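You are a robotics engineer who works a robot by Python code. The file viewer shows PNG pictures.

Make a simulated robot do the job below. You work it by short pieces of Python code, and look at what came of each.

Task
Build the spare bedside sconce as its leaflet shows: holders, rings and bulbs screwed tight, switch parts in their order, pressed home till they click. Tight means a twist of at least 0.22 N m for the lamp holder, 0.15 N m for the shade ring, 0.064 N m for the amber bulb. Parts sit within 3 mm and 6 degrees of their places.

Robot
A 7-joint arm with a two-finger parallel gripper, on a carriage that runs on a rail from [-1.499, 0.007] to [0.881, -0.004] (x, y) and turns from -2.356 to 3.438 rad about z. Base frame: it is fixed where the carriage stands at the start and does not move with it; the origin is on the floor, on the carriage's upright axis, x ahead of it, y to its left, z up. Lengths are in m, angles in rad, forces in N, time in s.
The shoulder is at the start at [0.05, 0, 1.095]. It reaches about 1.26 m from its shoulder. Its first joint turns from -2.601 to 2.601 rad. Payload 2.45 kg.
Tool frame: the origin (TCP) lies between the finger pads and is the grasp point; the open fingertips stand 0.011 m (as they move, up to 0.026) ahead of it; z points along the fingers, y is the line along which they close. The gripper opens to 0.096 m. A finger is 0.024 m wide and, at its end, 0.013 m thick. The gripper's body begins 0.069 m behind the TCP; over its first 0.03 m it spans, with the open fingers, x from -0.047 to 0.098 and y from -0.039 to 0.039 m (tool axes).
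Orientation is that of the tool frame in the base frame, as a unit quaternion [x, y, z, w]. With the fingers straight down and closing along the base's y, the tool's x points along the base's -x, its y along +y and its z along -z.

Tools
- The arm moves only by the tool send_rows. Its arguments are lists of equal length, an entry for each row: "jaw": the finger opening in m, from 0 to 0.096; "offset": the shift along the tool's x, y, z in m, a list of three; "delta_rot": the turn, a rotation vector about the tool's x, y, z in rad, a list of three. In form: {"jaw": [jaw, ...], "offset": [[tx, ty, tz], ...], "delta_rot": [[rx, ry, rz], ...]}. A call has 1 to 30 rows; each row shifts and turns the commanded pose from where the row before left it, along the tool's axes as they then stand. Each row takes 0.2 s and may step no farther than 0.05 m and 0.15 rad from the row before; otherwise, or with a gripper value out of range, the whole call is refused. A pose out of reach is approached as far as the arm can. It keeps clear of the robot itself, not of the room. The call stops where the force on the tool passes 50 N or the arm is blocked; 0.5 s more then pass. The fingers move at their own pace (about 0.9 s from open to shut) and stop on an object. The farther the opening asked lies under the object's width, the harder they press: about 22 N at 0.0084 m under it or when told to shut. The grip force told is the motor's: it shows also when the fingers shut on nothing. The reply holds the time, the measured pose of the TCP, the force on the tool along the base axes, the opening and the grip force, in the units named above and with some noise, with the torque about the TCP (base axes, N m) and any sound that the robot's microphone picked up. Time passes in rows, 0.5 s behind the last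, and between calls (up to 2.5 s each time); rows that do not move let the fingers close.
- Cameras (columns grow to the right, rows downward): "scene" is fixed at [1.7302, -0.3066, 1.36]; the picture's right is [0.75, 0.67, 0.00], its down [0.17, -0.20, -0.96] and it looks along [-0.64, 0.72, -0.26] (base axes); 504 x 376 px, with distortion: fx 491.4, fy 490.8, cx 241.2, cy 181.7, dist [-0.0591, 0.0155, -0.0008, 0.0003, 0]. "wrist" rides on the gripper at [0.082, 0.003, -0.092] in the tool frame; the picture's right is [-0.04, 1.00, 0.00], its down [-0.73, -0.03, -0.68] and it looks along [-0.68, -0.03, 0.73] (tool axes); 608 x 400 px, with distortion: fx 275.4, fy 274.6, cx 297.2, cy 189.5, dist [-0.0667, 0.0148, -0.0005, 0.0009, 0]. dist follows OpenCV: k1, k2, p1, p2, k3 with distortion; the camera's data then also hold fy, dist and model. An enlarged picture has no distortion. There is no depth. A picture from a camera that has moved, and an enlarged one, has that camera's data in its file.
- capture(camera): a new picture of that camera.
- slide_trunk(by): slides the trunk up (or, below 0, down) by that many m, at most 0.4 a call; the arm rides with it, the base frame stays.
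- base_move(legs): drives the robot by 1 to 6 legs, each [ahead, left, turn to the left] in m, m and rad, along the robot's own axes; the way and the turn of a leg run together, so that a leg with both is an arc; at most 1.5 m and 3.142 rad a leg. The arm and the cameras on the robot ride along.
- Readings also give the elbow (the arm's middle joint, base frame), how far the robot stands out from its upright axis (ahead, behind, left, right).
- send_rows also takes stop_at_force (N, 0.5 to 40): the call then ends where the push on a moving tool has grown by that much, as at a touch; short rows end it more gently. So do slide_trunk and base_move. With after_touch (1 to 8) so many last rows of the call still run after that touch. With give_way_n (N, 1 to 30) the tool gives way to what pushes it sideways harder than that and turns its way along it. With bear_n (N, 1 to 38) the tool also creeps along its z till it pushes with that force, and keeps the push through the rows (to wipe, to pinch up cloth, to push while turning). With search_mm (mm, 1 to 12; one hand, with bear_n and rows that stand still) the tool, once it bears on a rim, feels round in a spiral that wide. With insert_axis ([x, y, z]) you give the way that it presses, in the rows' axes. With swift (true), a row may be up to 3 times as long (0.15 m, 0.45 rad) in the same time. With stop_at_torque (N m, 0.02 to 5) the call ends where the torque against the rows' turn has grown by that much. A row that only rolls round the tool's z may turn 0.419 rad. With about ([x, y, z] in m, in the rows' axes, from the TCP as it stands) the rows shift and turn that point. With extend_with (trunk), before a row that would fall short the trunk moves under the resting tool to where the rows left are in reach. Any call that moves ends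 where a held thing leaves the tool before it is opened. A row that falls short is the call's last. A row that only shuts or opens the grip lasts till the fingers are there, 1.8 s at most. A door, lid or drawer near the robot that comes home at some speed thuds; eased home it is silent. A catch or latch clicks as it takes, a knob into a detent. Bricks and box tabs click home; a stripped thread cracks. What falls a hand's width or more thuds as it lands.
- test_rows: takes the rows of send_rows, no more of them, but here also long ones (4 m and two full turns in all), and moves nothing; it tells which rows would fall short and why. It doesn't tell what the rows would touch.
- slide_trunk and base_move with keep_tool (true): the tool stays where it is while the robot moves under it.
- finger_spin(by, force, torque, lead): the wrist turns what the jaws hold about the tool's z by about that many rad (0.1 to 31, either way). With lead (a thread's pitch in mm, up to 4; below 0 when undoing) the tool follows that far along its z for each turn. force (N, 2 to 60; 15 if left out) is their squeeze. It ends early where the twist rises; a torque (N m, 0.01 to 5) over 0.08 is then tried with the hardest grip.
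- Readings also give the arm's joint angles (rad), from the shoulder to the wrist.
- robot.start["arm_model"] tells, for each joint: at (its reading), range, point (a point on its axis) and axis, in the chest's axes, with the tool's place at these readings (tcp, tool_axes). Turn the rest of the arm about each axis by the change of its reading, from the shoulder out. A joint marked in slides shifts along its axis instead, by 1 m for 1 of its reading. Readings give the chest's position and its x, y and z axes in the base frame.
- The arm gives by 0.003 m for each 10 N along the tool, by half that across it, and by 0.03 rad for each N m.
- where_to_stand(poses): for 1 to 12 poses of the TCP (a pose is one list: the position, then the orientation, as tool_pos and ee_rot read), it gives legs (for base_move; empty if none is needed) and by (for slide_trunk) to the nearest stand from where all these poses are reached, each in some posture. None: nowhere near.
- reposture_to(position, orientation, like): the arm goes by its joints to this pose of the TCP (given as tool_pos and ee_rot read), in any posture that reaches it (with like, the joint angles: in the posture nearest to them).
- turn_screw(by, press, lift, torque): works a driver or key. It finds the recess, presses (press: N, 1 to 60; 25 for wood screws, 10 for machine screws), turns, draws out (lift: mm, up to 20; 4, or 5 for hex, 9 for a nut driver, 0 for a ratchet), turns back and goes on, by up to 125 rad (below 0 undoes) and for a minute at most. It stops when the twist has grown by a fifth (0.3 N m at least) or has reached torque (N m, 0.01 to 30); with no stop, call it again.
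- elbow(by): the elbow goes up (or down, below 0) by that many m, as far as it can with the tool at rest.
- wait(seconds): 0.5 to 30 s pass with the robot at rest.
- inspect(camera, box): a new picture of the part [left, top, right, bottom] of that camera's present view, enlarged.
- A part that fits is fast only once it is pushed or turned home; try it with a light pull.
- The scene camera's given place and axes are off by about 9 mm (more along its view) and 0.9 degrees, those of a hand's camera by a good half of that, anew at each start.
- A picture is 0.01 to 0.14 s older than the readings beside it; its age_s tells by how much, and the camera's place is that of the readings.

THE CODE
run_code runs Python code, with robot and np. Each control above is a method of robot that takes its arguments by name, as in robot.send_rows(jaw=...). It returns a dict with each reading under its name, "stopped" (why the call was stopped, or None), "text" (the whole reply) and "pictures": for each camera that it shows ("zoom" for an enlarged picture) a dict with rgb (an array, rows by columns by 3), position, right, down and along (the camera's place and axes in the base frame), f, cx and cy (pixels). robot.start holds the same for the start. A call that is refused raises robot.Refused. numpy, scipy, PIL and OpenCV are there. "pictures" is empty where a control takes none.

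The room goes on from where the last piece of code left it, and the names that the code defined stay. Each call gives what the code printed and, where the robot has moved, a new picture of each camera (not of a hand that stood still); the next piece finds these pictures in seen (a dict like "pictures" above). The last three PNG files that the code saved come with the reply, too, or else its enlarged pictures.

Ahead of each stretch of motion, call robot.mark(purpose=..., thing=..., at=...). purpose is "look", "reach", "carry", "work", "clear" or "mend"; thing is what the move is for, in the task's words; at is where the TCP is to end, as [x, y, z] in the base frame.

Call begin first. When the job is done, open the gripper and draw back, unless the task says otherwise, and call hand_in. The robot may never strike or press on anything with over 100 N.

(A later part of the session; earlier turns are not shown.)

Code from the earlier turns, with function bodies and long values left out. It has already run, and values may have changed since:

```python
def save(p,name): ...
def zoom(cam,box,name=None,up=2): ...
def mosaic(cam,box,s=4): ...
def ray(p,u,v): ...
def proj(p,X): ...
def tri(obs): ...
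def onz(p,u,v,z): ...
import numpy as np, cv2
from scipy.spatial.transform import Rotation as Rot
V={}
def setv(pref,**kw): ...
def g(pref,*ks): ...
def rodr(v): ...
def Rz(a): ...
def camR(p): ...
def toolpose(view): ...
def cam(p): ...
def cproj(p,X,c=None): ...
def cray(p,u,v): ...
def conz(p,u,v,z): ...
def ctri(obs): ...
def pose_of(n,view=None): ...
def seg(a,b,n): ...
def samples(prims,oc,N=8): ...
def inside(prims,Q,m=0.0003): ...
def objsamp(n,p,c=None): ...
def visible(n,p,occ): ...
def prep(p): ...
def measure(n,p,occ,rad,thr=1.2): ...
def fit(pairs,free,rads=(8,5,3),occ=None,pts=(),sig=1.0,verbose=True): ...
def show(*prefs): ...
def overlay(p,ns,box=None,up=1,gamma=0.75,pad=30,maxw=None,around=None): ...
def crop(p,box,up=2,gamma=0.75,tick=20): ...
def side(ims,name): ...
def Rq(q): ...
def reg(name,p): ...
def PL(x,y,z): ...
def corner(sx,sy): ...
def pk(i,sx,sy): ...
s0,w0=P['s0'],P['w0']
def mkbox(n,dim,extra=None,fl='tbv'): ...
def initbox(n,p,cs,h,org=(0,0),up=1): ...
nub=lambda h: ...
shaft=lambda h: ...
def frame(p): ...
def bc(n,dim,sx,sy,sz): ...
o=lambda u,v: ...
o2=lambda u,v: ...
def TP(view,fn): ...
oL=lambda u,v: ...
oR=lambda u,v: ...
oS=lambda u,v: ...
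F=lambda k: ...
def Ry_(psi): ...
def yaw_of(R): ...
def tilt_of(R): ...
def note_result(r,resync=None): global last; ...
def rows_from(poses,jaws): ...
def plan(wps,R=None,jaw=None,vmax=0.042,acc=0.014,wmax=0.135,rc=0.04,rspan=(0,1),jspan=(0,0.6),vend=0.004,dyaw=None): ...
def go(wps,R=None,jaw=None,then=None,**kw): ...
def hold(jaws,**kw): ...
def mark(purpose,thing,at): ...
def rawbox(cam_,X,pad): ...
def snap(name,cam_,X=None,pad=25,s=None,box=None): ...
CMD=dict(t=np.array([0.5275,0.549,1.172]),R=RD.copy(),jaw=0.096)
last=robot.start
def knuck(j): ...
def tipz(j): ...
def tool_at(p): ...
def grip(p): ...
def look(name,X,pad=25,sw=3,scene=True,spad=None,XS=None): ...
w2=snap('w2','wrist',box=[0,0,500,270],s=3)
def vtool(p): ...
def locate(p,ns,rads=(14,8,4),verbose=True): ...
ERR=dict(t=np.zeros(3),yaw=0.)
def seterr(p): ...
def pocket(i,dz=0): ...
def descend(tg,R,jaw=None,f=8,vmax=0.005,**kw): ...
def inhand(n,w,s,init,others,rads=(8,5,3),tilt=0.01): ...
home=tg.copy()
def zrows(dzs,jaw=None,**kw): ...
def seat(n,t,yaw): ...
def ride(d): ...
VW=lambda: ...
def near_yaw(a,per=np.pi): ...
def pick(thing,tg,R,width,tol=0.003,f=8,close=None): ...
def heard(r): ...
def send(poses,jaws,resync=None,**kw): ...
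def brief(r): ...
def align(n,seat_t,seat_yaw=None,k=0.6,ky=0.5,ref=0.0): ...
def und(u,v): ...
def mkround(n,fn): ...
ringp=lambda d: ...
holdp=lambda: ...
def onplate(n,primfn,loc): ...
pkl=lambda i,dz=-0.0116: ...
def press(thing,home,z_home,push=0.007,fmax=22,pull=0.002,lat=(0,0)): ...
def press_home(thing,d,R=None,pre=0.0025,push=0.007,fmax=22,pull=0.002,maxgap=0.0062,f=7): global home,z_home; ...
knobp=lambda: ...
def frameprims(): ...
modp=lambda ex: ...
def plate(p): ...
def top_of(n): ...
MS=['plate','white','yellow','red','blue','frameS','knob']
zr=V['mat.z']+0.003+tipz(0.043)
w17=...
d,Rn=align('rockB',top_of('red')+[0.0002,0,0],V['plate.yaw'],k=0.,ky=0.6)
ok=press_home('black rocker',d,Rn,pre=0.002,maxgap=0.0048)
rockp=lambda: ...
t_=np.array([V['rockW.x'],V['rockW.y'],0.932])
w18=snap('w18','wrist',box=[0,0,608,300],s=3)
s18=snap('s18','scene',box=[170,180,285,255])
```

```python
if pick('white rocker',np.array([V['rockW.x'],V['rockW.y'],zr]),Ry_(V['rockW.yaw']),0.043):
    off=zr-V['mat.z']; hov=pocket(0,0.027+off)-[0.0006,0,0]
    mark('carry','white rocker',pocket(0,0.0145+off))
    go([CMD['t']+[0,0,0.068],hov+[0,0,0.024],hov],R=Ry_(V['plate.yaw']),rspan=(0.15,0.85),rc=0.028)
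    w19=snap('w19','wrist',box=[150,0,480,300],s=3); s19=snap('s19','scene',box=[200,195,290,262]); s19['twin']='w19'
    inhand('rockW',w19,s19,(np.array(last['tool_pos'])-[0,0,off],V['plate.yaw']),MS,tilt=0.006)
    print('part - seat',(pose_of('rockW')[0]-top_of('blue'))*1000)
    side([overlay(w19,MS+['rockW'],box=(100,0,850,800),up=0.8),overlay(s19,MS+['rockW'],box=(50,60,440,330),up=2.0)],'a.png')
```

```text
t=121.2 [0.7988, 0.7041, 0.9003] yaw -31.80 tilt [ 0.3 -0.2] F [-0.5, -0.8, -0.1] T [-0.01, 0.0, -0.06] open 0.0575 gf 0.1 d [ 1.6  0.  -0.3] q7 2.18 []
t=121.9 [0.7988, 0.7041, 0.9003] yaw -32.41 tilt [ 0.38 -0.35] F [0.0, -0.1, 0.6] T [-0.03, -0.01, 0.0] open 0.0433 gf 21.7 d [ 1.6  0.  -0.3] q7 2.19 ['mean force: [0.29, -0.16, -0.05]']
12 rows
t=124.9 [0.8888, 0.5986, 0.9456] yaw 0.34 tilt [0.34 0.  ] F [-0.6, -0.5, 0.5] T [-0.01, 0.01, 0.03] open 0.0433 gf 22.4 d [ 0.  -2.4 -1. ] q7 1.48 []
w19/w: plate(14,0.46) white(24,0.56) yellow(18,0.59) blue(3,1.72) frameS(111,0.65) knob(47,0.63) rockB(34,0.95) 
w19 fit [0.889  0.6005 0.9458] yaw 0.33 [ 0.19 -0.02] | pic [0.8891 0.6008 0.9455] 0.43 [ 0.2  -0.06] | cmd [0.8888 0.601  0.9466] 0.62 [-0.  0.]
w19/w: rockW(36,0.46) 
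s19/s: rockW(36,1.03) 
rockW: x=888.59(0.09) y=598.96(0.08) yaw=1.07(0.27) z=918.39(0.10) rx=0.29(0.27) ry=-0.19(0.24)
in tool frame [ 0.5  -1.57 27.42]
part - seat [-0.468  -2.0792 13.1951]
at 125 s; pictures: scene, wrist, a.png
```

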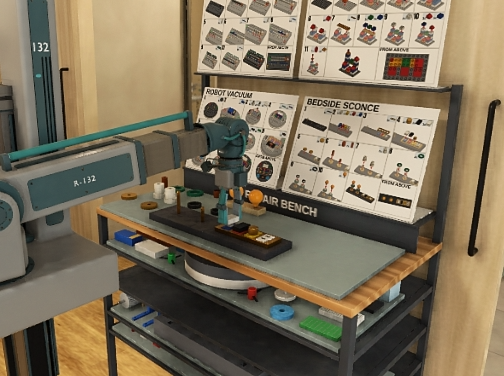

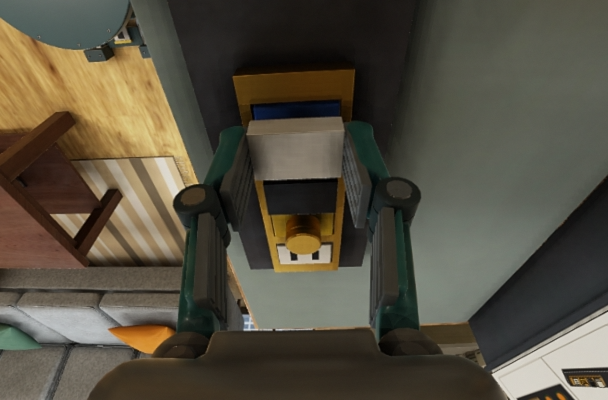

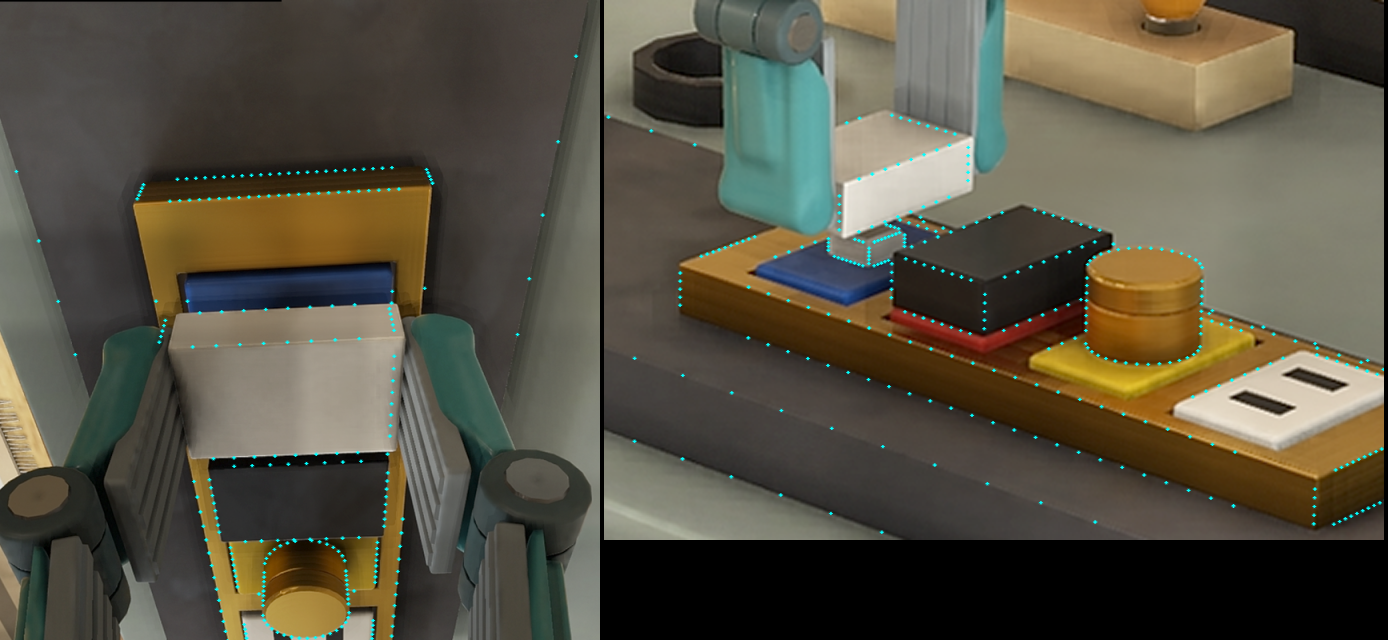

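```python
def inhand(n,w,s,loc,yaw,others,rads=(8,5,3),tilt=0.006,tl=None):
    """loc: guess of the part's bottom centre in the tool frame"""
    t,R=toolpose(w); X=t+R@np.array(loc); setv(n,x=X[0],y=X[1],z=X[2],yaw=yaw,rx=0,ry=0)
    for p in (w,s):
        if p is not None: p['occ']=['grip',n]
    locate(w,others)
    t,R=toolpose(w); X=t+R@np.array(loc); zx=-R[:,2] if tl is None else tl
    setv(n,x=(X[0],0.002),y=(X[1],0.002),z=(X[2],0.002),yaw=(yaw,0.015),rx=(-zx[1],tilt),ry=(zx[0],tilt))
    fit([(p,[n]) for p in (w,s) if p is not None],[n+'.'],rads=rads,occ=others); show(n)
    print('in tool frame',(R.T@(pose_of(n)[0]-t)*1000).round(2))
inhand('rockW',w19,s19,(0.0005,0,0.0275),V['plate.yaw'],MS,rads=(5,3))
print('part - seat',(pose_of('rockW')[0]-top_of('blue'))*1000)
side([overlay(w19,['rockW'],maxw=450),overlay(s19,['rockW'],maxw=450)],'a.png')
```

```text
w19/w: plate(14,0.53) white(24,0.55) yellow(18,0.59) blue(2,1.26) frameS(111,0.70) knob(47,0.64) rockB(32,1.01) 
w19 fit [0.889  0.6006 0.9458] yaw 0.31 [ 0.19 -0.05] | pic [0.8891 0.6008 0.9455] 0.43 [ 0.2  -0.06] | cmd [0.8888 0.601  0.9466] 0.62 [-0.  0.]
w19/w: rockW(34,0.33) 
s19/s: rockW(36,0.40) 
rockW: x=888.66(0.08) y=600.66(0.07) yaw=0.55(0.23) z=918.30(0.09) rx=-0.07(0.25) ry=-0.46(0.22)
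in tool frame [ 0.42  0.1  27.52]
part - seat [-0.4029 -0.3813 13.099 ]
at 125 s; pictures: a.png
```

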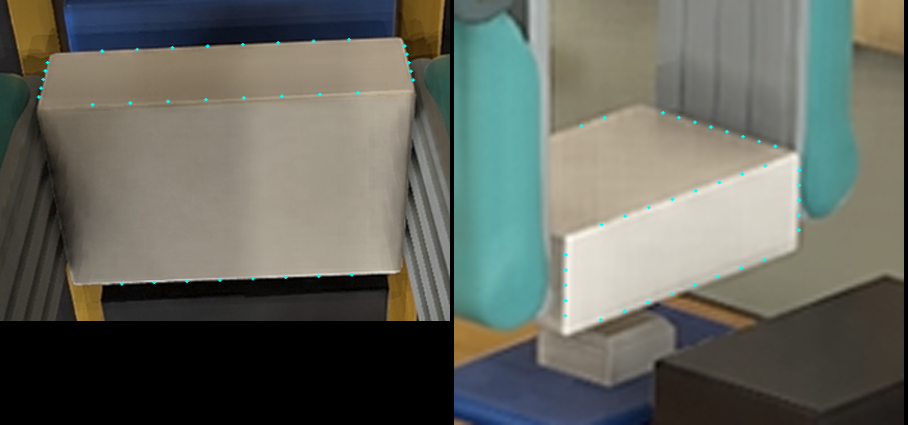

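```python
seterr(w19)
d=top_of('blue')+[0.0001,0.0002,0.0003]-pose_of('rockW')[0]; print(d*1000)
ok=press_home('white rocker',d,None,pre=0.002,maxgap=0.0048); print(ok)
onplate('rockW',rockp,pkl(0,0.0145)); onplate('blue',modp(None),pkl(0)); MS.append('rockW')
V['tubeS.x'],V['tubeS.y']=0.6018,0.843; V['tS.h']=0.0232; V['dsc.h']=0.0095; V['gr.h']=0.009; V['br.h']=0.011
for n,d_,uv in [('discA','dsc',(331,235)),('discB','dsc',(211,180)),('greenA','gr',(608,163)),('greenB','gr',(499,137)),('ringA','br',(605,232)),('ringB','br',(745,269))]:
    X=conz(s0,*uv,V['mat.z']+V[d_+'.h']); setv(n,x=X[0],y=X[1])
V['tL.h']=V['tS.h']+V['plate.hT']-V['plate.hS']; X=conz(s0,424,73,V['mat.z']+V['tL.h']); setv('tubeL',x=X[0],y=X[1])
RP=['discA','discB','tubeS','tubeL','holdA','holdB','greenA','greenB','ringA','ringB']
fit([(s0,RP+['plateK']),(w0,RP),(w2,['ringB']),(w18,['ringB'])],[n+'.' for n in RP]+['dsc.','tS.','tL.r','tL.ri','hd.r','hd.rb','hd.h','hd.ri','gr.','br.'],rads=(6,4,3))
show(*RP,'dsc','tS','tL','hd','gr','br')
side([overlay(s0,RP,box=(140,50,820,320),up=1.4),overlay(w0,RP,box=(250,0,1200,720),up=0.7)],'a.png')
```

```text
err mm [ 0.23 -0.43 -0.76] yaw -0.30
[  0.5029   0.5813 -12.799 ]
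t=126.0 [0.8896, 0.6001, 0.9346] yaw 0.34 tilt [0.23 0.  ] F [0.6, -0.1, 0.6] T [0.0, -0.02, -0.03] open 0.0433 gf 21.5 d [ 0.3 -1.5 -1.2] q7 1.48 []
gap to seat mm 1.8
t=127.1 [0.8895, 0.5999, 0.9334] yaw 0.34 tilt [0.11 0.  ] F [-1.6, -1.1, 17.1] T [-0.04, 0.04, 0.01] open 0.0433 gf 21.8 d [ 0.2 -1.7  6.6] q7 1.48 ['heard: snap']
gap to seat mm 0.6
t=128.0 [0.8896, 0.6001, 0.9337] yaw 0.46 tilt [ 0.12 -0.23] F [-2.6, -2.0, -5.5] T [-0.04, 0.06, 0.02] open 0.0433 gf 21.2 d [ 0.3 -1.5 -2.1] q7 1.48 ['mean force: [-1.34, -1.58, -3.86]']
gap to seat mm 0.9
True
s0/s: discA(96,0.20) discB(96,0.13) tubeS(96,0.39) tubeL(74,0.15) holdA(96,0.19) holdB(92,0.19) greenA(96,0.26) greenB(60,0.30) ringA(96,0.40) ringB(95,0.51) plateK(350,0.16) 
w0/w: discA(72,0.18) tubeS(96,0.24) holdA(92,0.16) greenA(56,1.13) ringA(95,0.46) ringB(43,0.67) 
w2/w: ringB(10,1.33) 
w18/w: ringB(11,1.11) 
discA: x=525.55(0.05) y=613.04(0.05)
discB: x=397.83(0.27) y=628.68(0.20)
tubeS: x=601.88(0.05) y=842.53(0.07)
tubeL: x=415.15(0.28) y=769.10(0.25)
holdA: x=532.63(0.04) y=696.09(0.05)
holdB: x=464.70(0.29) y=705.53(0.24)
greenA: x=528.18(0.09) y=810.27(0.10)
greenB: x=444.42(0.36) y=799.67(0.34)
ringA: x=625.27(0.06) y=716.96(0.06)
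ringB: x=722.83(0.06) y=724.24(0.07)
dsc: r=26.84(0.04) h=9.81(0.07) ri=5.37(0.05)
tS: r=10.97(0.04) h=23.55(0.08) ri=5.38(0.06)
tL: r=10.34(0.15) h=48.73 ri=4.82(0.21)
hd: rb=20.45(0.09) hb=14.00 r=16.46(0.03) h=46.57(0.08) ri=7.37(0.05)
gr: r=29.03(0.09) h=9.29(0.09) ri=16.55(0.09)
br: r=22.21(0.04) h=10.83(0.06) ri=17.17(0.06)
at 128 s; pictures: scene, wrist, a.png
```

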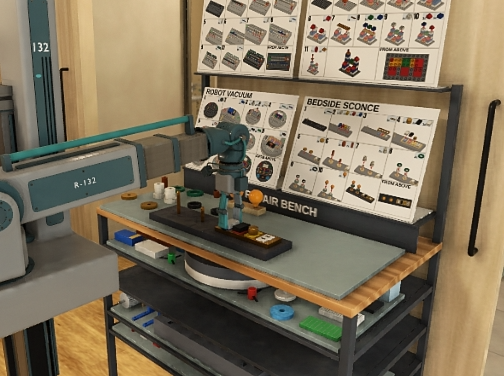

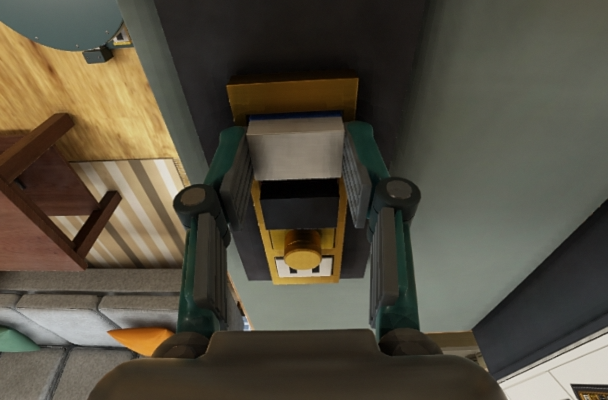

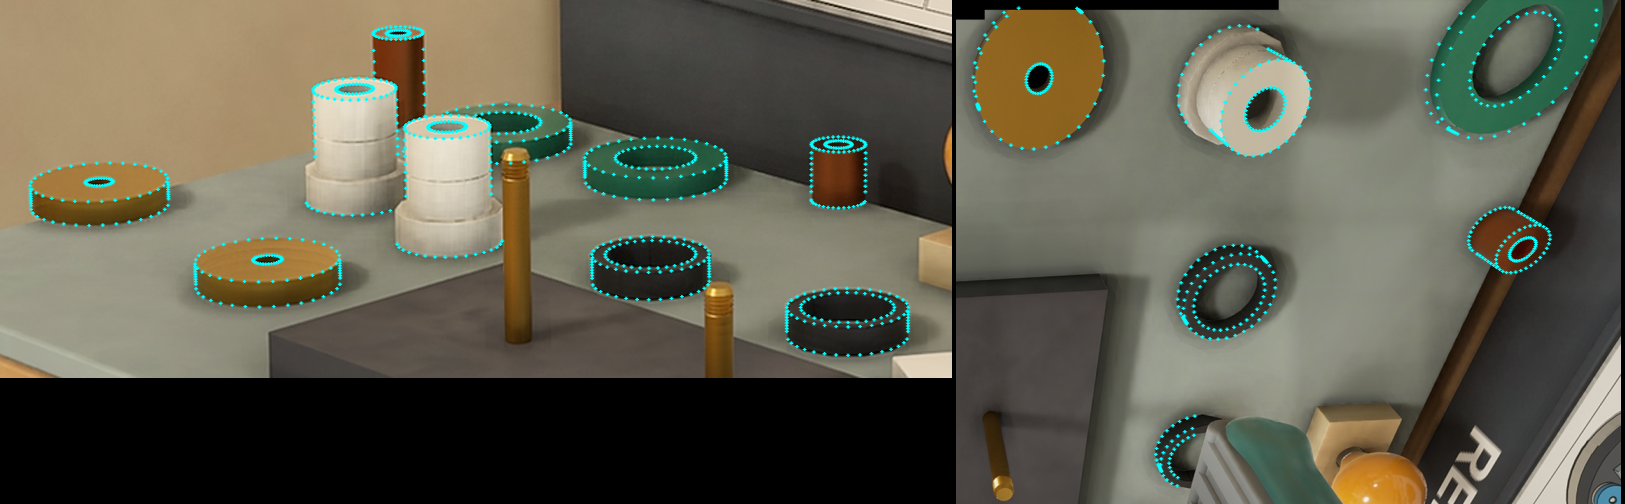

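```python
PSI=np.pi/2+V['plate.yaw']; R90=Ry_(PSI)
def stud(w,dz=0): return PL(V['plate.s'+w],V['plate.sy'],V['plate.h']+dz)
mark('clear','white rocker',CMD['t']+[0,0,0.04])
hold([0.057])
zd=V['mat.z']+0.0022+tipz(0.054)
t_=np.array([V['discA.x'],V['discA.y'],0.932])
mark('reach','brass disc',[t_[0],t_[1],zd])
go([[CMD['t'][0],CMD['t'][1],1.005],[t_[0],t_[1],1.005],t_],R=R90,jaw=0.072,rspan=(0.12,0.85),jspan=(0.2,1),rc=0.04)
w20=snap('w20','wrist',box=[0,0,608,300],s=3); w20['occ']=['grip']
locate(w20,['discA','holdA','plate','ringA','tubeS','ringB']); seterr(w20)
side([overlay(w20,RP+['plate'],box=(0,0,2000,2000),maxw=1500)],'a.png')
```

```text
t=129.2 [0.8896, 0.6001, 0.9338] yaw 0.23 tilt [ 0.12 -0.23] F [0.0, 0.4, -0.5] T [0.0, -0.01, 0.0] open 0.0564 gf 0.1 d [ 0.3 -1.5 -2. ] q7 1.48 ['mean force: [-0.07, -0.22, -0.09]']
21 rows
t=133.0 [0.5751, 0.6104, 1.0037] yaw 84.00 tilt [ 0.32 -0.02] F [0.0, -0.2, 0.3] T [-0.01, 0.01, 0.04] open 0.0717 gf 0.0 d [49.5 -2.6 71.7] q7 0.51 ["out of reach, approached as far as the arm can: row 16 (row 16: the arm would meet the robot's body; short by 0.02 m and 0.07 rad)"]
w20/w: discA(93,0.26) holdA(67,0.14) plate(142,0.52) ringA(95,0.57) tubeS(96,0.34) 
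w20 fit [0.5758 0.6116 1.0028] yaw 84.14 [0.33 0.03] | pic [0.5753 0.6117 1.0034] 84.03 [0.26 0.05] | cmd [0.5256 0.613  0.932 ] 90.62 [-0. -0.]
err mm [50.22 -1.43 70.84] yaw -6.48
at 133 s; pictures: scene, wrist, a.png
```

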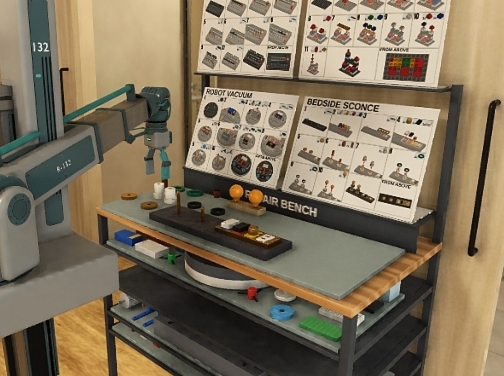

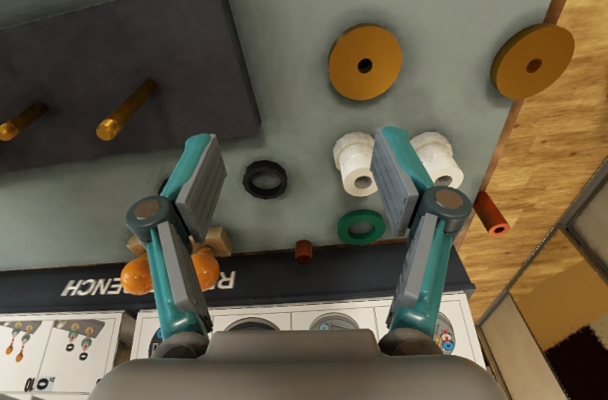

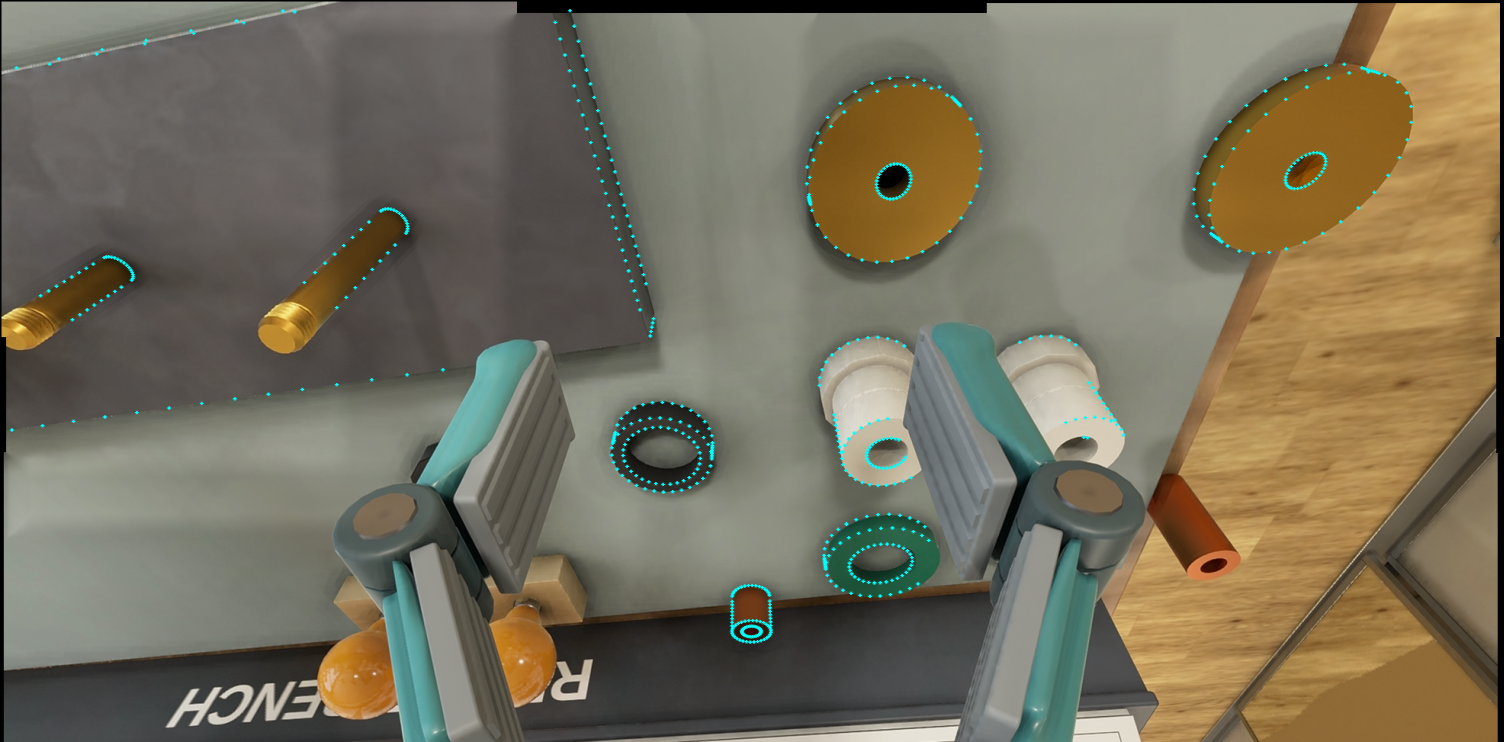

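```python
print(last['text'])
w20['mask']=[]; w20['occ']=[]
k=w20['rgb'].shape[1]/1500
w20['mask']=[[(x*k,y*k) for x,y in [(900,430),(920,318),(990,318),(1060,455),(1150,480),(1150,760),(940,760),(950,590)]],[(x*k,y*k) for x,y in [(580,440),(550,335),(470,340),(415,480),(325,510),(380,760),(540,760),(520,600)]]]
X,e=ctri([(w20,1213*k,564*k),(s0,424,73)]); print(X,e); setv('tubeL',x=X[0],y=X[1]); V['tL.h']=X[2]-V['mat.z']
fit([(s0,RP+['plateK']),(w0,RP),(w20,RP+['plate'])],[n+'.' for n in RP]+['dsc.','tS.','tL.','hd.r','hd.rb','hd.h','hd.ri','gr.','br.','v_w20.'],rads=(5,3,3))
show(*RP,'dsc','tS','tL','hd','gr','br')
q=lambda R:[float(x) for x in Rot.from_matrix(R).as_quat()]
ps=[[0.398,0.629,0.898]+q(R90),[0.415,0.77,0.92]+q(R90),[0.444,0.80,0.897]+q(R90),[0.80,0.81,0.93]+q(R90),[0.784,0.6,1.1]+q(R90),[0.685,0.6,1.12]+q(R90),[0.602,0.843,0.905]+q(R90),[0.42,0.7,1.02]+q(R90)]
print(robot.where_to_stand(poses=ps)['text'])
side([crop(w20,(230*k,270*k,370*k,370*k),4,0.8),crop(w20,(800*k,320*k,1140*k,500*k),2.4,0.9)],'a.png')
```

```text
time: 133.0
tool_pos: [0.5751, 0.6104, 1.0037]
ee_rot: [-0.669, 0.743, -0.002, 0.002]
force: [0.0, -0.2, 0.3]
ft_torque: [-0.01, 0.01, 0.04]
opening: 0.0717
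gripper_force: 0.0
joint angles: [-1.976, 1.756, 0.112, 0.108, -0.005, -1.756, 0.506]
elbow: [0.6112, 0.5205, 1.2013]
out of reach, approached as far as the arm can: row 16 (row 16: the arm would meet the robot's body; short by 0.02 m and 0.07 rad)
joints allow a turn about the tool's z of: [2.443, 0.0]
trunk travel left (down, up): [-0.6, 0.11]
robot x, y, heading: [0.7859, -0.0054, -0.001]
stands out: [0.304, 2.497, 0.663, 0.218]
chest position: [0.7871, -0.0035, 1.0951]
chest axes: [[1.0, -0.0002, 0.0], [0.0002, 1.0, 0.0], [0.0, 0.0, 1.0]]
[0.3817 0.7962 0.909 ] [0.36 0.36]
s0/s: discA(96,0.23) discB(96,0.16) tubeS(96,0.41) tubeL(77,0.22) holdA(95,0.24) holdB(92,0.24) greenA(96,0.23) greenB(60,0.20) ringA(96,0.44) ringB(95,0.43) plateK(350,0.16) 
w0/w: discA(73,0.20) tubeS(96,0.30) holdA(94,0.11) greenA(68,0.36) ringA(95,0.42) ringB(43,0.49) 
w20/w: discA(93,0.16) discB(92,0.16) tubeS(96,0.31) tubeL(87,0.09) holdA(71,0.11) holdB(50,0.09) greenA(84,0.22) ringA(95,0.49) ringB(12,0.70) plate(142,0.46) 
discA: x=525.59(0.04) y=613.07(0.04)
discB: x=397.84(0.10) y=628.57(0.06)
tubeS: x=601.89(0.04) y=842.52(0.07)
tubeL: x=381.63(0.21) y=796.46(0.25)
holdA: x=532.65(0.03) y=696.07(0.05)
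holdB: x=464.66(0.09) y=705.36(0.09)
greenA: x=526.43(0.05) y=811.61(0.07)
greenB: x=443.00(0.33) y=800.59(0.32)
ringA: x=625.21(0.05) y=716.96(0.06)
ringB: x=723.08(0.09) y=724.04(0.08)
dsc: r=26.83(0.02) h=9.85(0.06) ri=5.43(0.03)
tS: r=10.95(0.04) h=23.58(0.07) ri=5.33(0.06)
tL: r=10.86(0.05) h=37.36(0.14) ri=5.26(0.07)
hd: rb=20.53(0.07) hb=14.00 r=16.47(0.03) h=46.58(0.06) ri=7.43(0.03)
gr: r=29.25(0.05) h=8.69(0.08) ri=17.06(0.06)
br: r=22.25(0.04) h=10.90(0.06) ri=17.24(0.05)
legs: [[-0.2208, 0.0008, 0.0]]
by: 0.0
crop origin 301 354 up 4
crop origin 1049 419 up 2.4
at 133 s; pictures: scene, wrist, a.png
```

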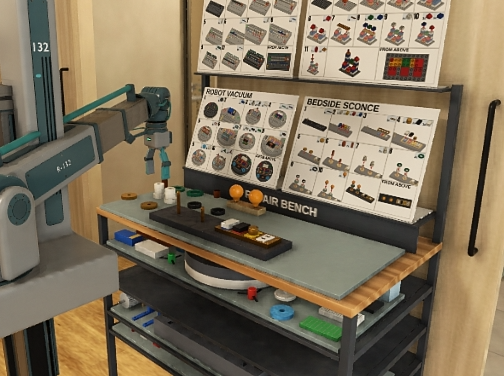

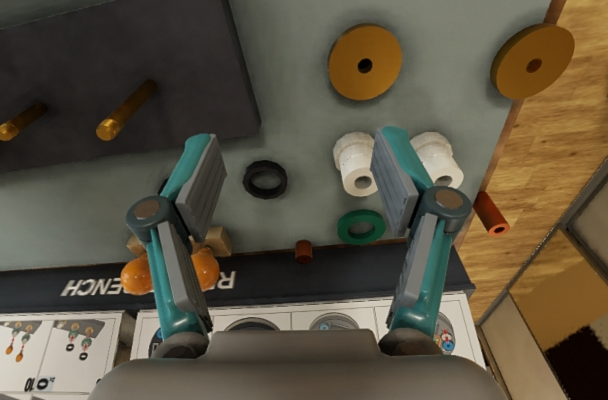

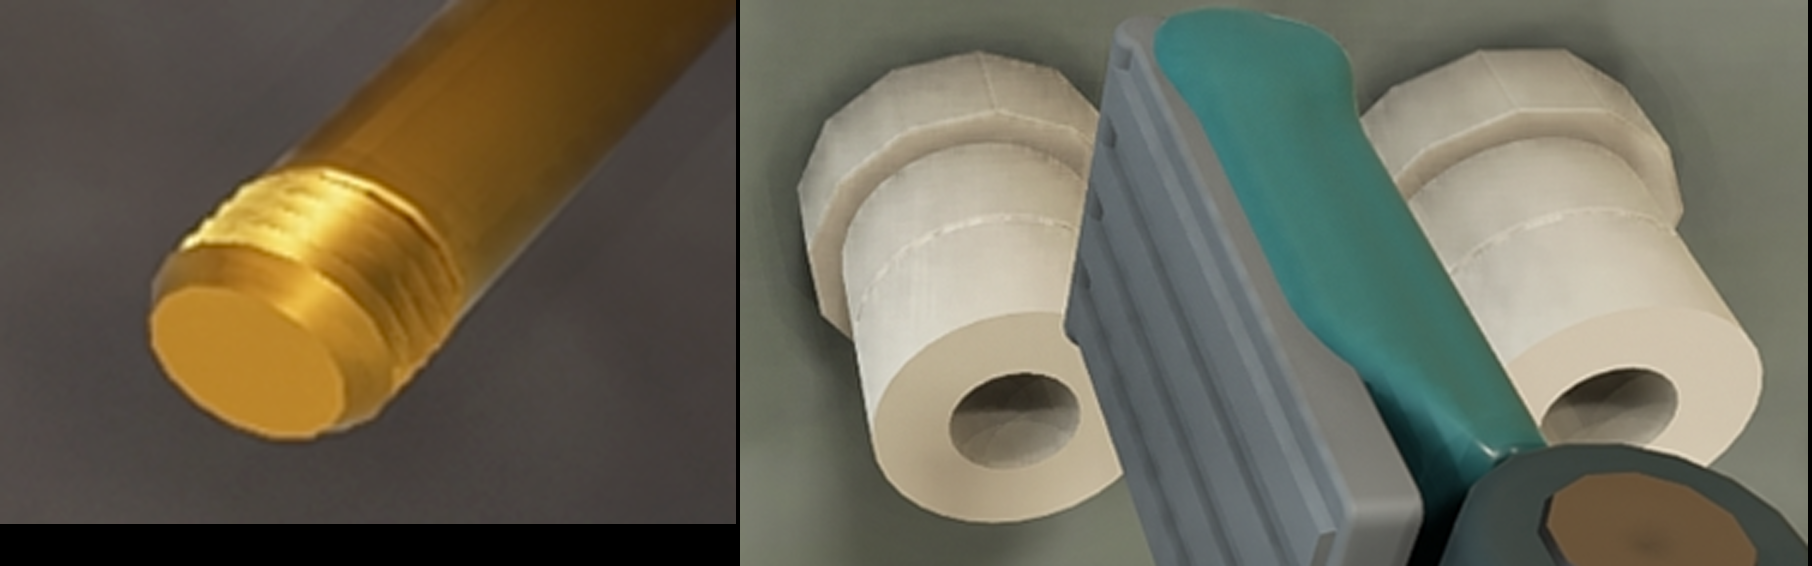

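```python
mark('reach','brass disc',[0.5756,0.6116,1.003])
r=robot.base_move(legs=[[-0.28,0,0]],keep_tool=True); note_result(r,True); print(r['text'])
w21=snap('w21','wrist',box=[0,0,608,280],s=3); w21['occ']=['grip']
locate(w21,['discA','discB','holdA','plate','ringA','tubeS'])
side([overlay(w21,['discA'],maxw=200)],'a.png')
```

```text
t=139.3 [0.5755, 0.6096, 1.0036] yaw 83.84 tilt [0.25 0.07] F [0.1, -0.5, 0.5] T [-0.02, -0.02, 0.0] open 0.0717 gf 0.0 d [0. 0. 0.] q7 0.07 []
time: 139.3
tool_pos: [0.5755, 0.6096, 1.0036]
ee_rot: [-0.668, 0.744, -0.001, 0.002]
force: [0.1, -0.5, 0.5]
ft_torque: [-0.02, -0.02, 0.0]
opening: 0.0717
gripper_force: 0.0
joint angles: [-1.543, 1.772, 0.084, 0.08, -0.003, -1.77, 0.073]
elbow: [0.5723, 0.5123, 1.2013]
trunk travel left (down, up): [-0.6, 0.11]
robot x, y, heading: [0.5028, -0.0043, 0.003]
stands out: [0.585, 2.216, 0.661, 0.218]
chest position: [0.5071, -0.002, 1.0954]
chest axes: [[1.0, -0.0017, -0.0001], [0.0017, 1.0, 0.0], [0.0001, 0.0, 1.0]]
w21/w: discA(93,0.21) discB(93,0.16) holdA(67,0.16) plate(142,0.45) ringA(95,0.54) tubeS(96,0.34) 
w21 fit [0.5756 0.6111 1.0029] yaw 84.06 [0.28 0.14] | pic [0.5755 0.6113 1.0037] 83.95 [0.19 0.08] | cmd [0.5755 0.6096 1.0036] 83.84 [0.25 0.07]
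at 139 s; pictures: scene, wrist, a.png
```

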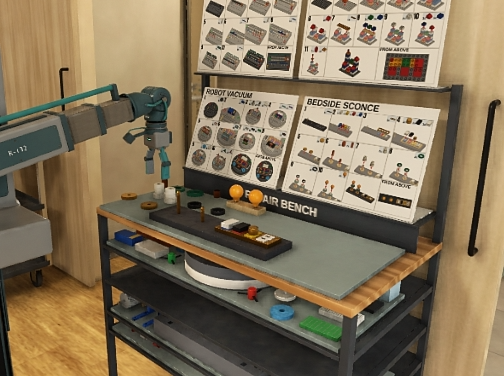

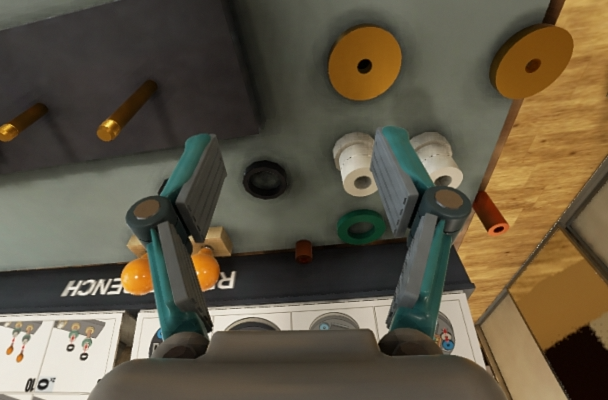

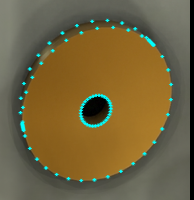

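```python
t,R=toolpose(w21); CMD['t']=np.array([0.5755,0.6111,1.003]); CMD['R']=rodr([0.001,-0.003,0])@Ry_(np.radians(84.0)); print(tilt_of(CMD['R']))
t_=np.array([V['discA.x'],V['discA.y'],0.922])
mark('reach','brass disc',[t_[0],t_[1],zd])
go([t_+[0,0,0.04],t_],R=R90,rspan=(0,0.7),rc=0.03)
w22=snap('w22','wrist',box=[0,0,608,280],s=3); w22['occ']=['grip']
locate(w22,['discA','holdA','holdB','plate','ringA','tubeS']); seterr(w22)
side([overlay(w22,RP+['plate'],box=(0,0,2000,2000),maxw=1000)],'a.png')
```

```text
[0.1719 0.0573]
8 rows
t=141.3 [0.5251, 0.6127, 0.9226] yaw 90.49 tilt [ 0.   -0.16] F [-0.3, -0.2, 0.0] T [0.0, -0.01, 0.01] open 0.0717 gf 0.1 d [-0.5 -0.4  0.6] q7 0.04 []
w22/w: discA(92,0.30) holdA(87,0.18) holdB(15,0.54) plate(55,0.57) 
w22 fit [0.5256 0.6127 0.9224] yaw 90.54 [-0.02 -0.44] | pic [0.5247 0.6136 0.9222] 90.53 [ 0.01 -0.32] | cmd [0.5256 0.6131 0.922 ] 90.62 [0. 0.]
err mm [ 0.05 -0.37  0.43] yaw -0.08
at 141 s; pictures: scene, wrist, a.png
```

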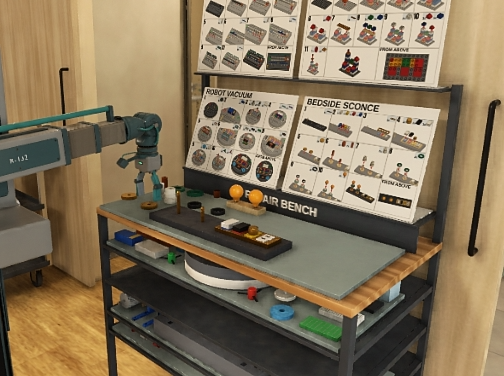

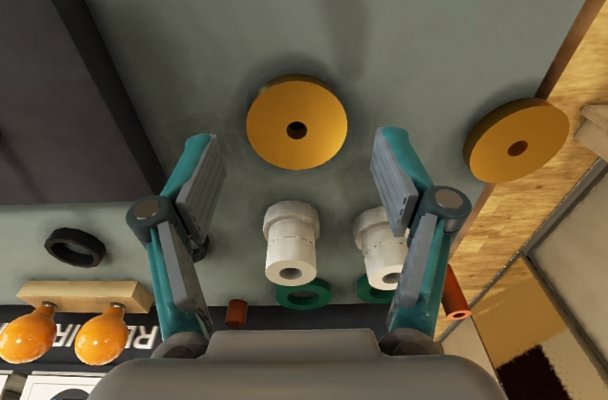

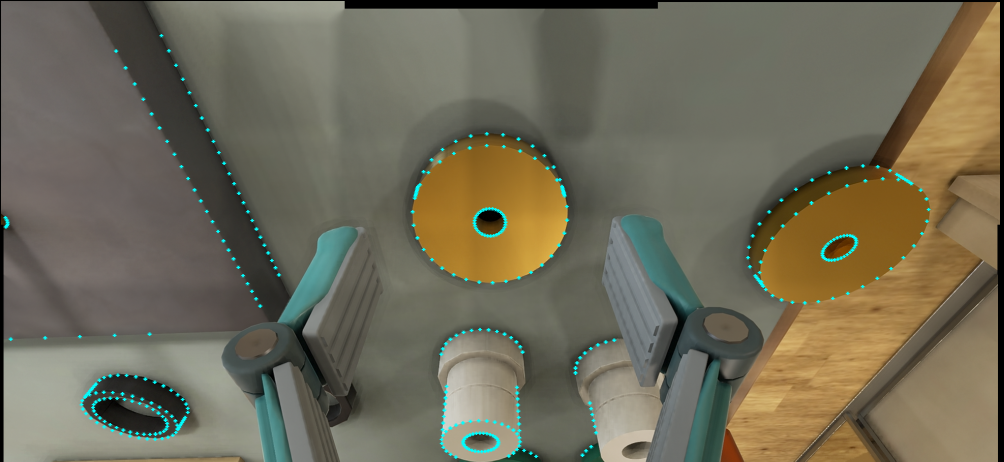

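```python
def carry(thing,zt,hov,end,R=None,**kw):
    mark('carry',thing,end)
    return go([[CMD['t'][0],CMD['t'][1],zt],[hov[0],hov[1],zt],hov],R=R,**{**dict(rc=0.03,rspan=(0.12,0.85)),**kw})
def views(i,wbox=(60,0,550,300),X=None,pad=12):
    w=snap('w%d'%i,'wrist',box=list(wbox),s=3)
    s=snap('s%d'%i,'scene',X if X is not None else [stud('T',0),stud('S',0),stud('T',0.13)+[-0.03,-0.03,0],stud('S',0.1)+[0.04,0.04,0]],pad); s['twin']='w%d'%i
    for p in (w,s): p['occ']=['grip']
    return w,s
if pick('brass disc',np.array([V['discA.x'],V['discA.y'],zd]),R90,0.054):
    off=zd-V['mat.z']
    carry('brass disc',1.003,stud('S',V['plate.hS']+0.006+off),stud('S',off))
    w23,s23=views(23,(0,0,608,300))
    inhand('discA',w23,s23,(0,0,off),0,MS+['ringA','ringB'])
    print('part - axis',(pose_of('discA')[0]-stud('S',V['plate.hS']))*1000)
    side([overlay(w23,MS+['ringA','ringB','discA'],box=(0,0,2000,2000),maxw=1000),overlay(s23,['plate','discA'],box=(0,0,2000,2000),up=1.1)],'a.png')
```

```text
t=142.8 [0.5266, 0.6135, 0.8977] yaw 90.49 tilt [ 0.   -0.16] F [-0.1, 1.0, 0.4] T [0.02, -0.02, -0.01] open 0.0717 gf 0.0 d [1.1 0.1 0.2] q7 0.04 []
t=143.5 [0.5265, 0.6135, 0.8977] yaw 90.97 tilt [-0.08 -0.24] F [-0.8, -0.5, -0.1] T [0.05, 0.04, -0.02] open 0.0541 gf 22.0 d [1.  0.1 0.2] q7 0.03 ['mean force: [-0.13, 0.0, 0.47]']
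16 rows
t=147.2 [0.7856, 0.5983, 0.9665] yaw 90.97 tilt [0.16 0.  ] F [0.1, 0.8, -0.7] T [-0.04, -0.02, 0.03] open 0.0541 gf 21.9 d [ 1.2 -1.7  0.7] q7 -0.38 []
w23/w: plate(84,0.22) yellow(8,0.57) frameS(93,0.90) knob(18,1.20) rockB(63,0.74) rockW(63,0.41) ringA(65,0.86) ringB(39,0.64) 
w23 fit [0.7848 0.6004 0.9663] yaw 90.94 [0.27 0.09] | pic [0.7849 0.5996 0.9654] 91.01 [0.31 0.05] | cmd [0.7844 0.6    0.9658] 90.69 [-0.  0.]
w23/w: discA(89,0.30) 
s23/s: discA(69,0.19) 
discA: x=784.81(0.03) y=599.89(0.05) z=940.00(0.06) yaw=0.00(0.86) rx=0.32(0.13) ry=-0.39(0.17)
in tool frame [ 0.52  0.07 26.33]
part - axis [ 0.3954 -0.0679  6.3958]
at 147 s; pictures: scene, wrist, a.png
```

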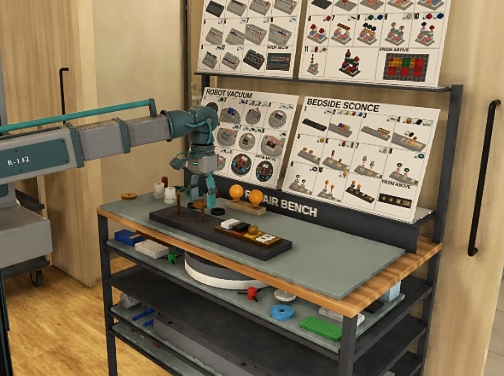

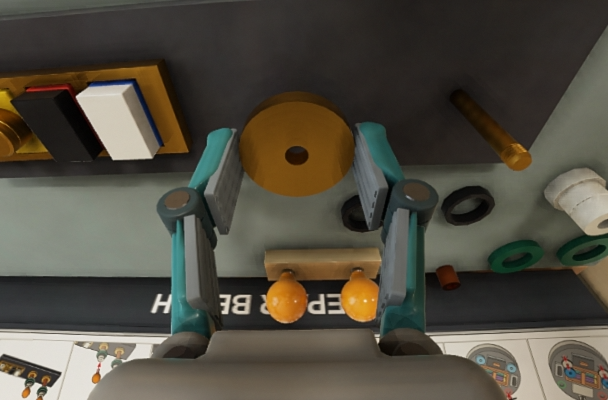

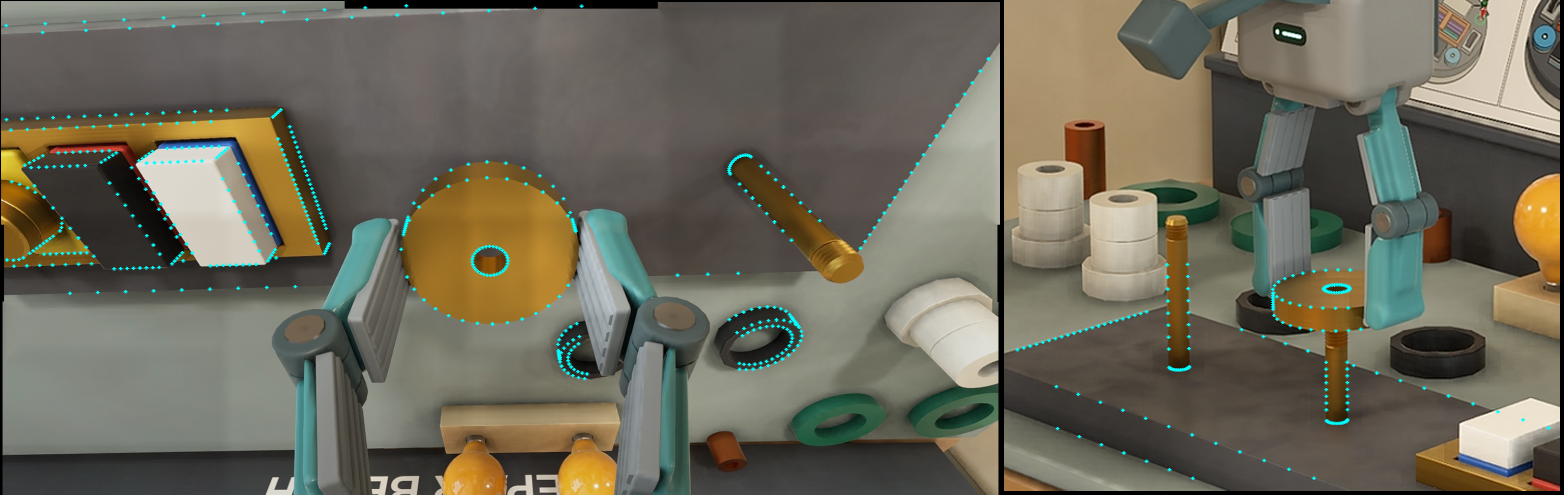

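```python
def descend(tg,R,jaw=None,f=8,vmax=0.005,latby=None):
    t0=CMD['t'].copy(); R0_=CMD['R'].copy(); ax=R[:,2] if abs(R[2,2])<0.999 else np.array([0,0,-1.]); d=tg-t0; L=d@ax; lat=d-ax*L
    n=max(1,int(np.ceil(abs(L)/vmax))); latby=latby or abs(L)*0.5; rv=Rot.from_matrix(R@R0_.T).as_rotvec(); out=[]
    for i in range(1,n+1):
        w=min(1,abs(L)*i/n/latby); w=w*w*(3-2*w); out.append((t0+ax*L*i/n+lat*w,rodr(rv*w)@R0_))
    return send(out,[CMD['jaw'] if jaw is None else jaw]*n,**(dict(stop_at_force=f) if f else {}))
def lower(thing,d,R=None,f=5,over=0.0008,latby=0.005,vmax=0.005):
    global home,z_home
    home=CMD['t']+d; z_home=CMD['t'][2]+ERR['t'][2]+d[2]; mark('carry',thing,home)
    r=descend(home-[0,0,over],CMD['R'] if R is None else R,f=f,latby=latby,vmax=vmax)
    gap=r['tool_pos'][2]-z_home; print('gap to seat mm %.1f'%(gap*1000)); return gap
seterr(w23)
gap=lower('brass disc',stud('S',0)-pose_of('discA')[0])
```

```text
err mm [0.34 0.41 0.51] yaw 0.25
t=150.1 [0.785, 0.6005, 0.9182] yaw 90.97 tilt [0.16 0.  ] F [-0.4, 1.0, 0.7] T [-0.02, 0.0, 0.01] open 0.0541 gf 21.9 d [1.  0.5 0.5] q7 -0.38 ["stopped in row 10: the force on the tool changed by as much as was asked; the commanded pose now lies on the row's line, as far along as the tool got"]
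gap to seat mm 0.7
at 150 s; pictures: scene, wrist
```

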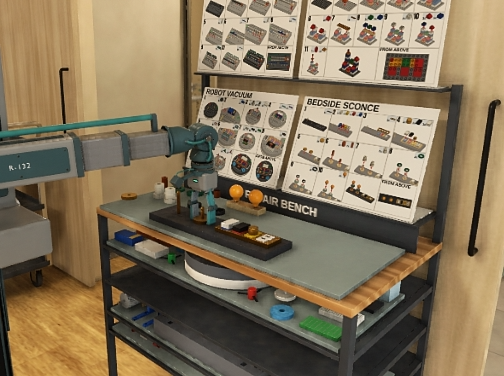

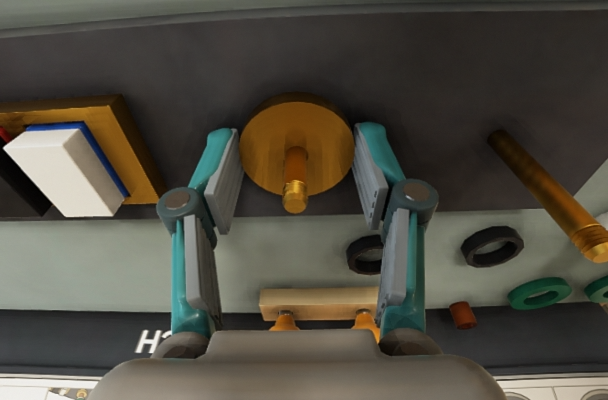

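```python
def stack(n,w,z,primfn): onplate(n,primfn,lambda:(V['plate.s'+w],V['plate.sy'],V['plate.h']+z()))
stack('discA','S',lambda:0,lambda:[('cyl',0,0,V['dsc.r'],0,V['dsc.h'],'tbv')])
def release(thing,jaw):
    mark('clear',thing,CMD['t']+[0,0,0.04]); return hold([jaw])
def reach(thing,zt,hov,end,R=None,jaw=None,**kw):
    mark('reach',thing,end)
    return go([[CMD['t'][0],CMD['t'][1],zt],[hov[0],hov[1],zt],hov],R=R,jaw=jaw,**{**dict(rc=0.03,rspan=(0.15,0.85),jspan=(0.25,1)),**kw})
release('brass disc',0.072)
t_=np.array([V['discB.x'],V['discB.y'],0.922])
reach('second brass disc',1.0,t_,[t_[0],t_[1],zd],R=R90)
w24=snap('w24','wrist',box=[0,0,500,300],s=3); w24['occ']=['grip']
s24=snap('s24','scene',box=[112,165,215,230]); s24['occ']=['grip']; s24['twin']='w24'
fit([(s24,['discB'])],['discB.'],rads=(4,3)); show('discB')
locate(w24,['discB','holdA','holdB','tubeL']); seterr(w24)
side([overlay(w24,['discB','holdA','holdB','tubeL','greenB','greenA'],box=(0,0,2000,2000),maxw=900),overlay(s24,['plate','discA','discB'],box=(0,0,2000,2000),up=1.1)],'a.png')
```

```text
t=150.8 [0.785, 0.6005, 0.9182] yaw 90.97 tilt [0.16 0.  ] F [-0.9, -0.6, -0.1] T [0.02, -0.01, -0.03] open 0.0724 gf 0.1 d [1.  0.5 0.5] q7 -0.38 ['mean force: [0.11, 0.16, -0.18]']
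19 rows
t=155.1 [0.3983, 0.629, 0.9214] yaw 90.97 tilt [0.16 0.  ] F [-0.3, -0.7, 0.2] T [0.0, 0.0, 0.02] open 0.0724 gf 0.1 d [ 0.5  0.4 -0.6] q7 0.23 []
s24/s: discB(96,0.20) 
discB: x=398.15(0.22) y=628.31(0.17)
w24/w: discB(93,0.19) holdA(79,0.17) holdB(15,1.02) tubeL(23,0.26) 
w24 fit [0.3994 0.6281 0.9221] yaw 91.16 [0.24 0.07] | pic [0.3984 0.6287 0.9223] 90.91 [0.22 0.04] | cmd [0.3978 0.6286 0.922 ] 90.62 [-0.  0.]
err mm [ 1.51 -0.49  0.12] yaw 0.55
at 155 s; pictures: scene, wrist, a.png
```

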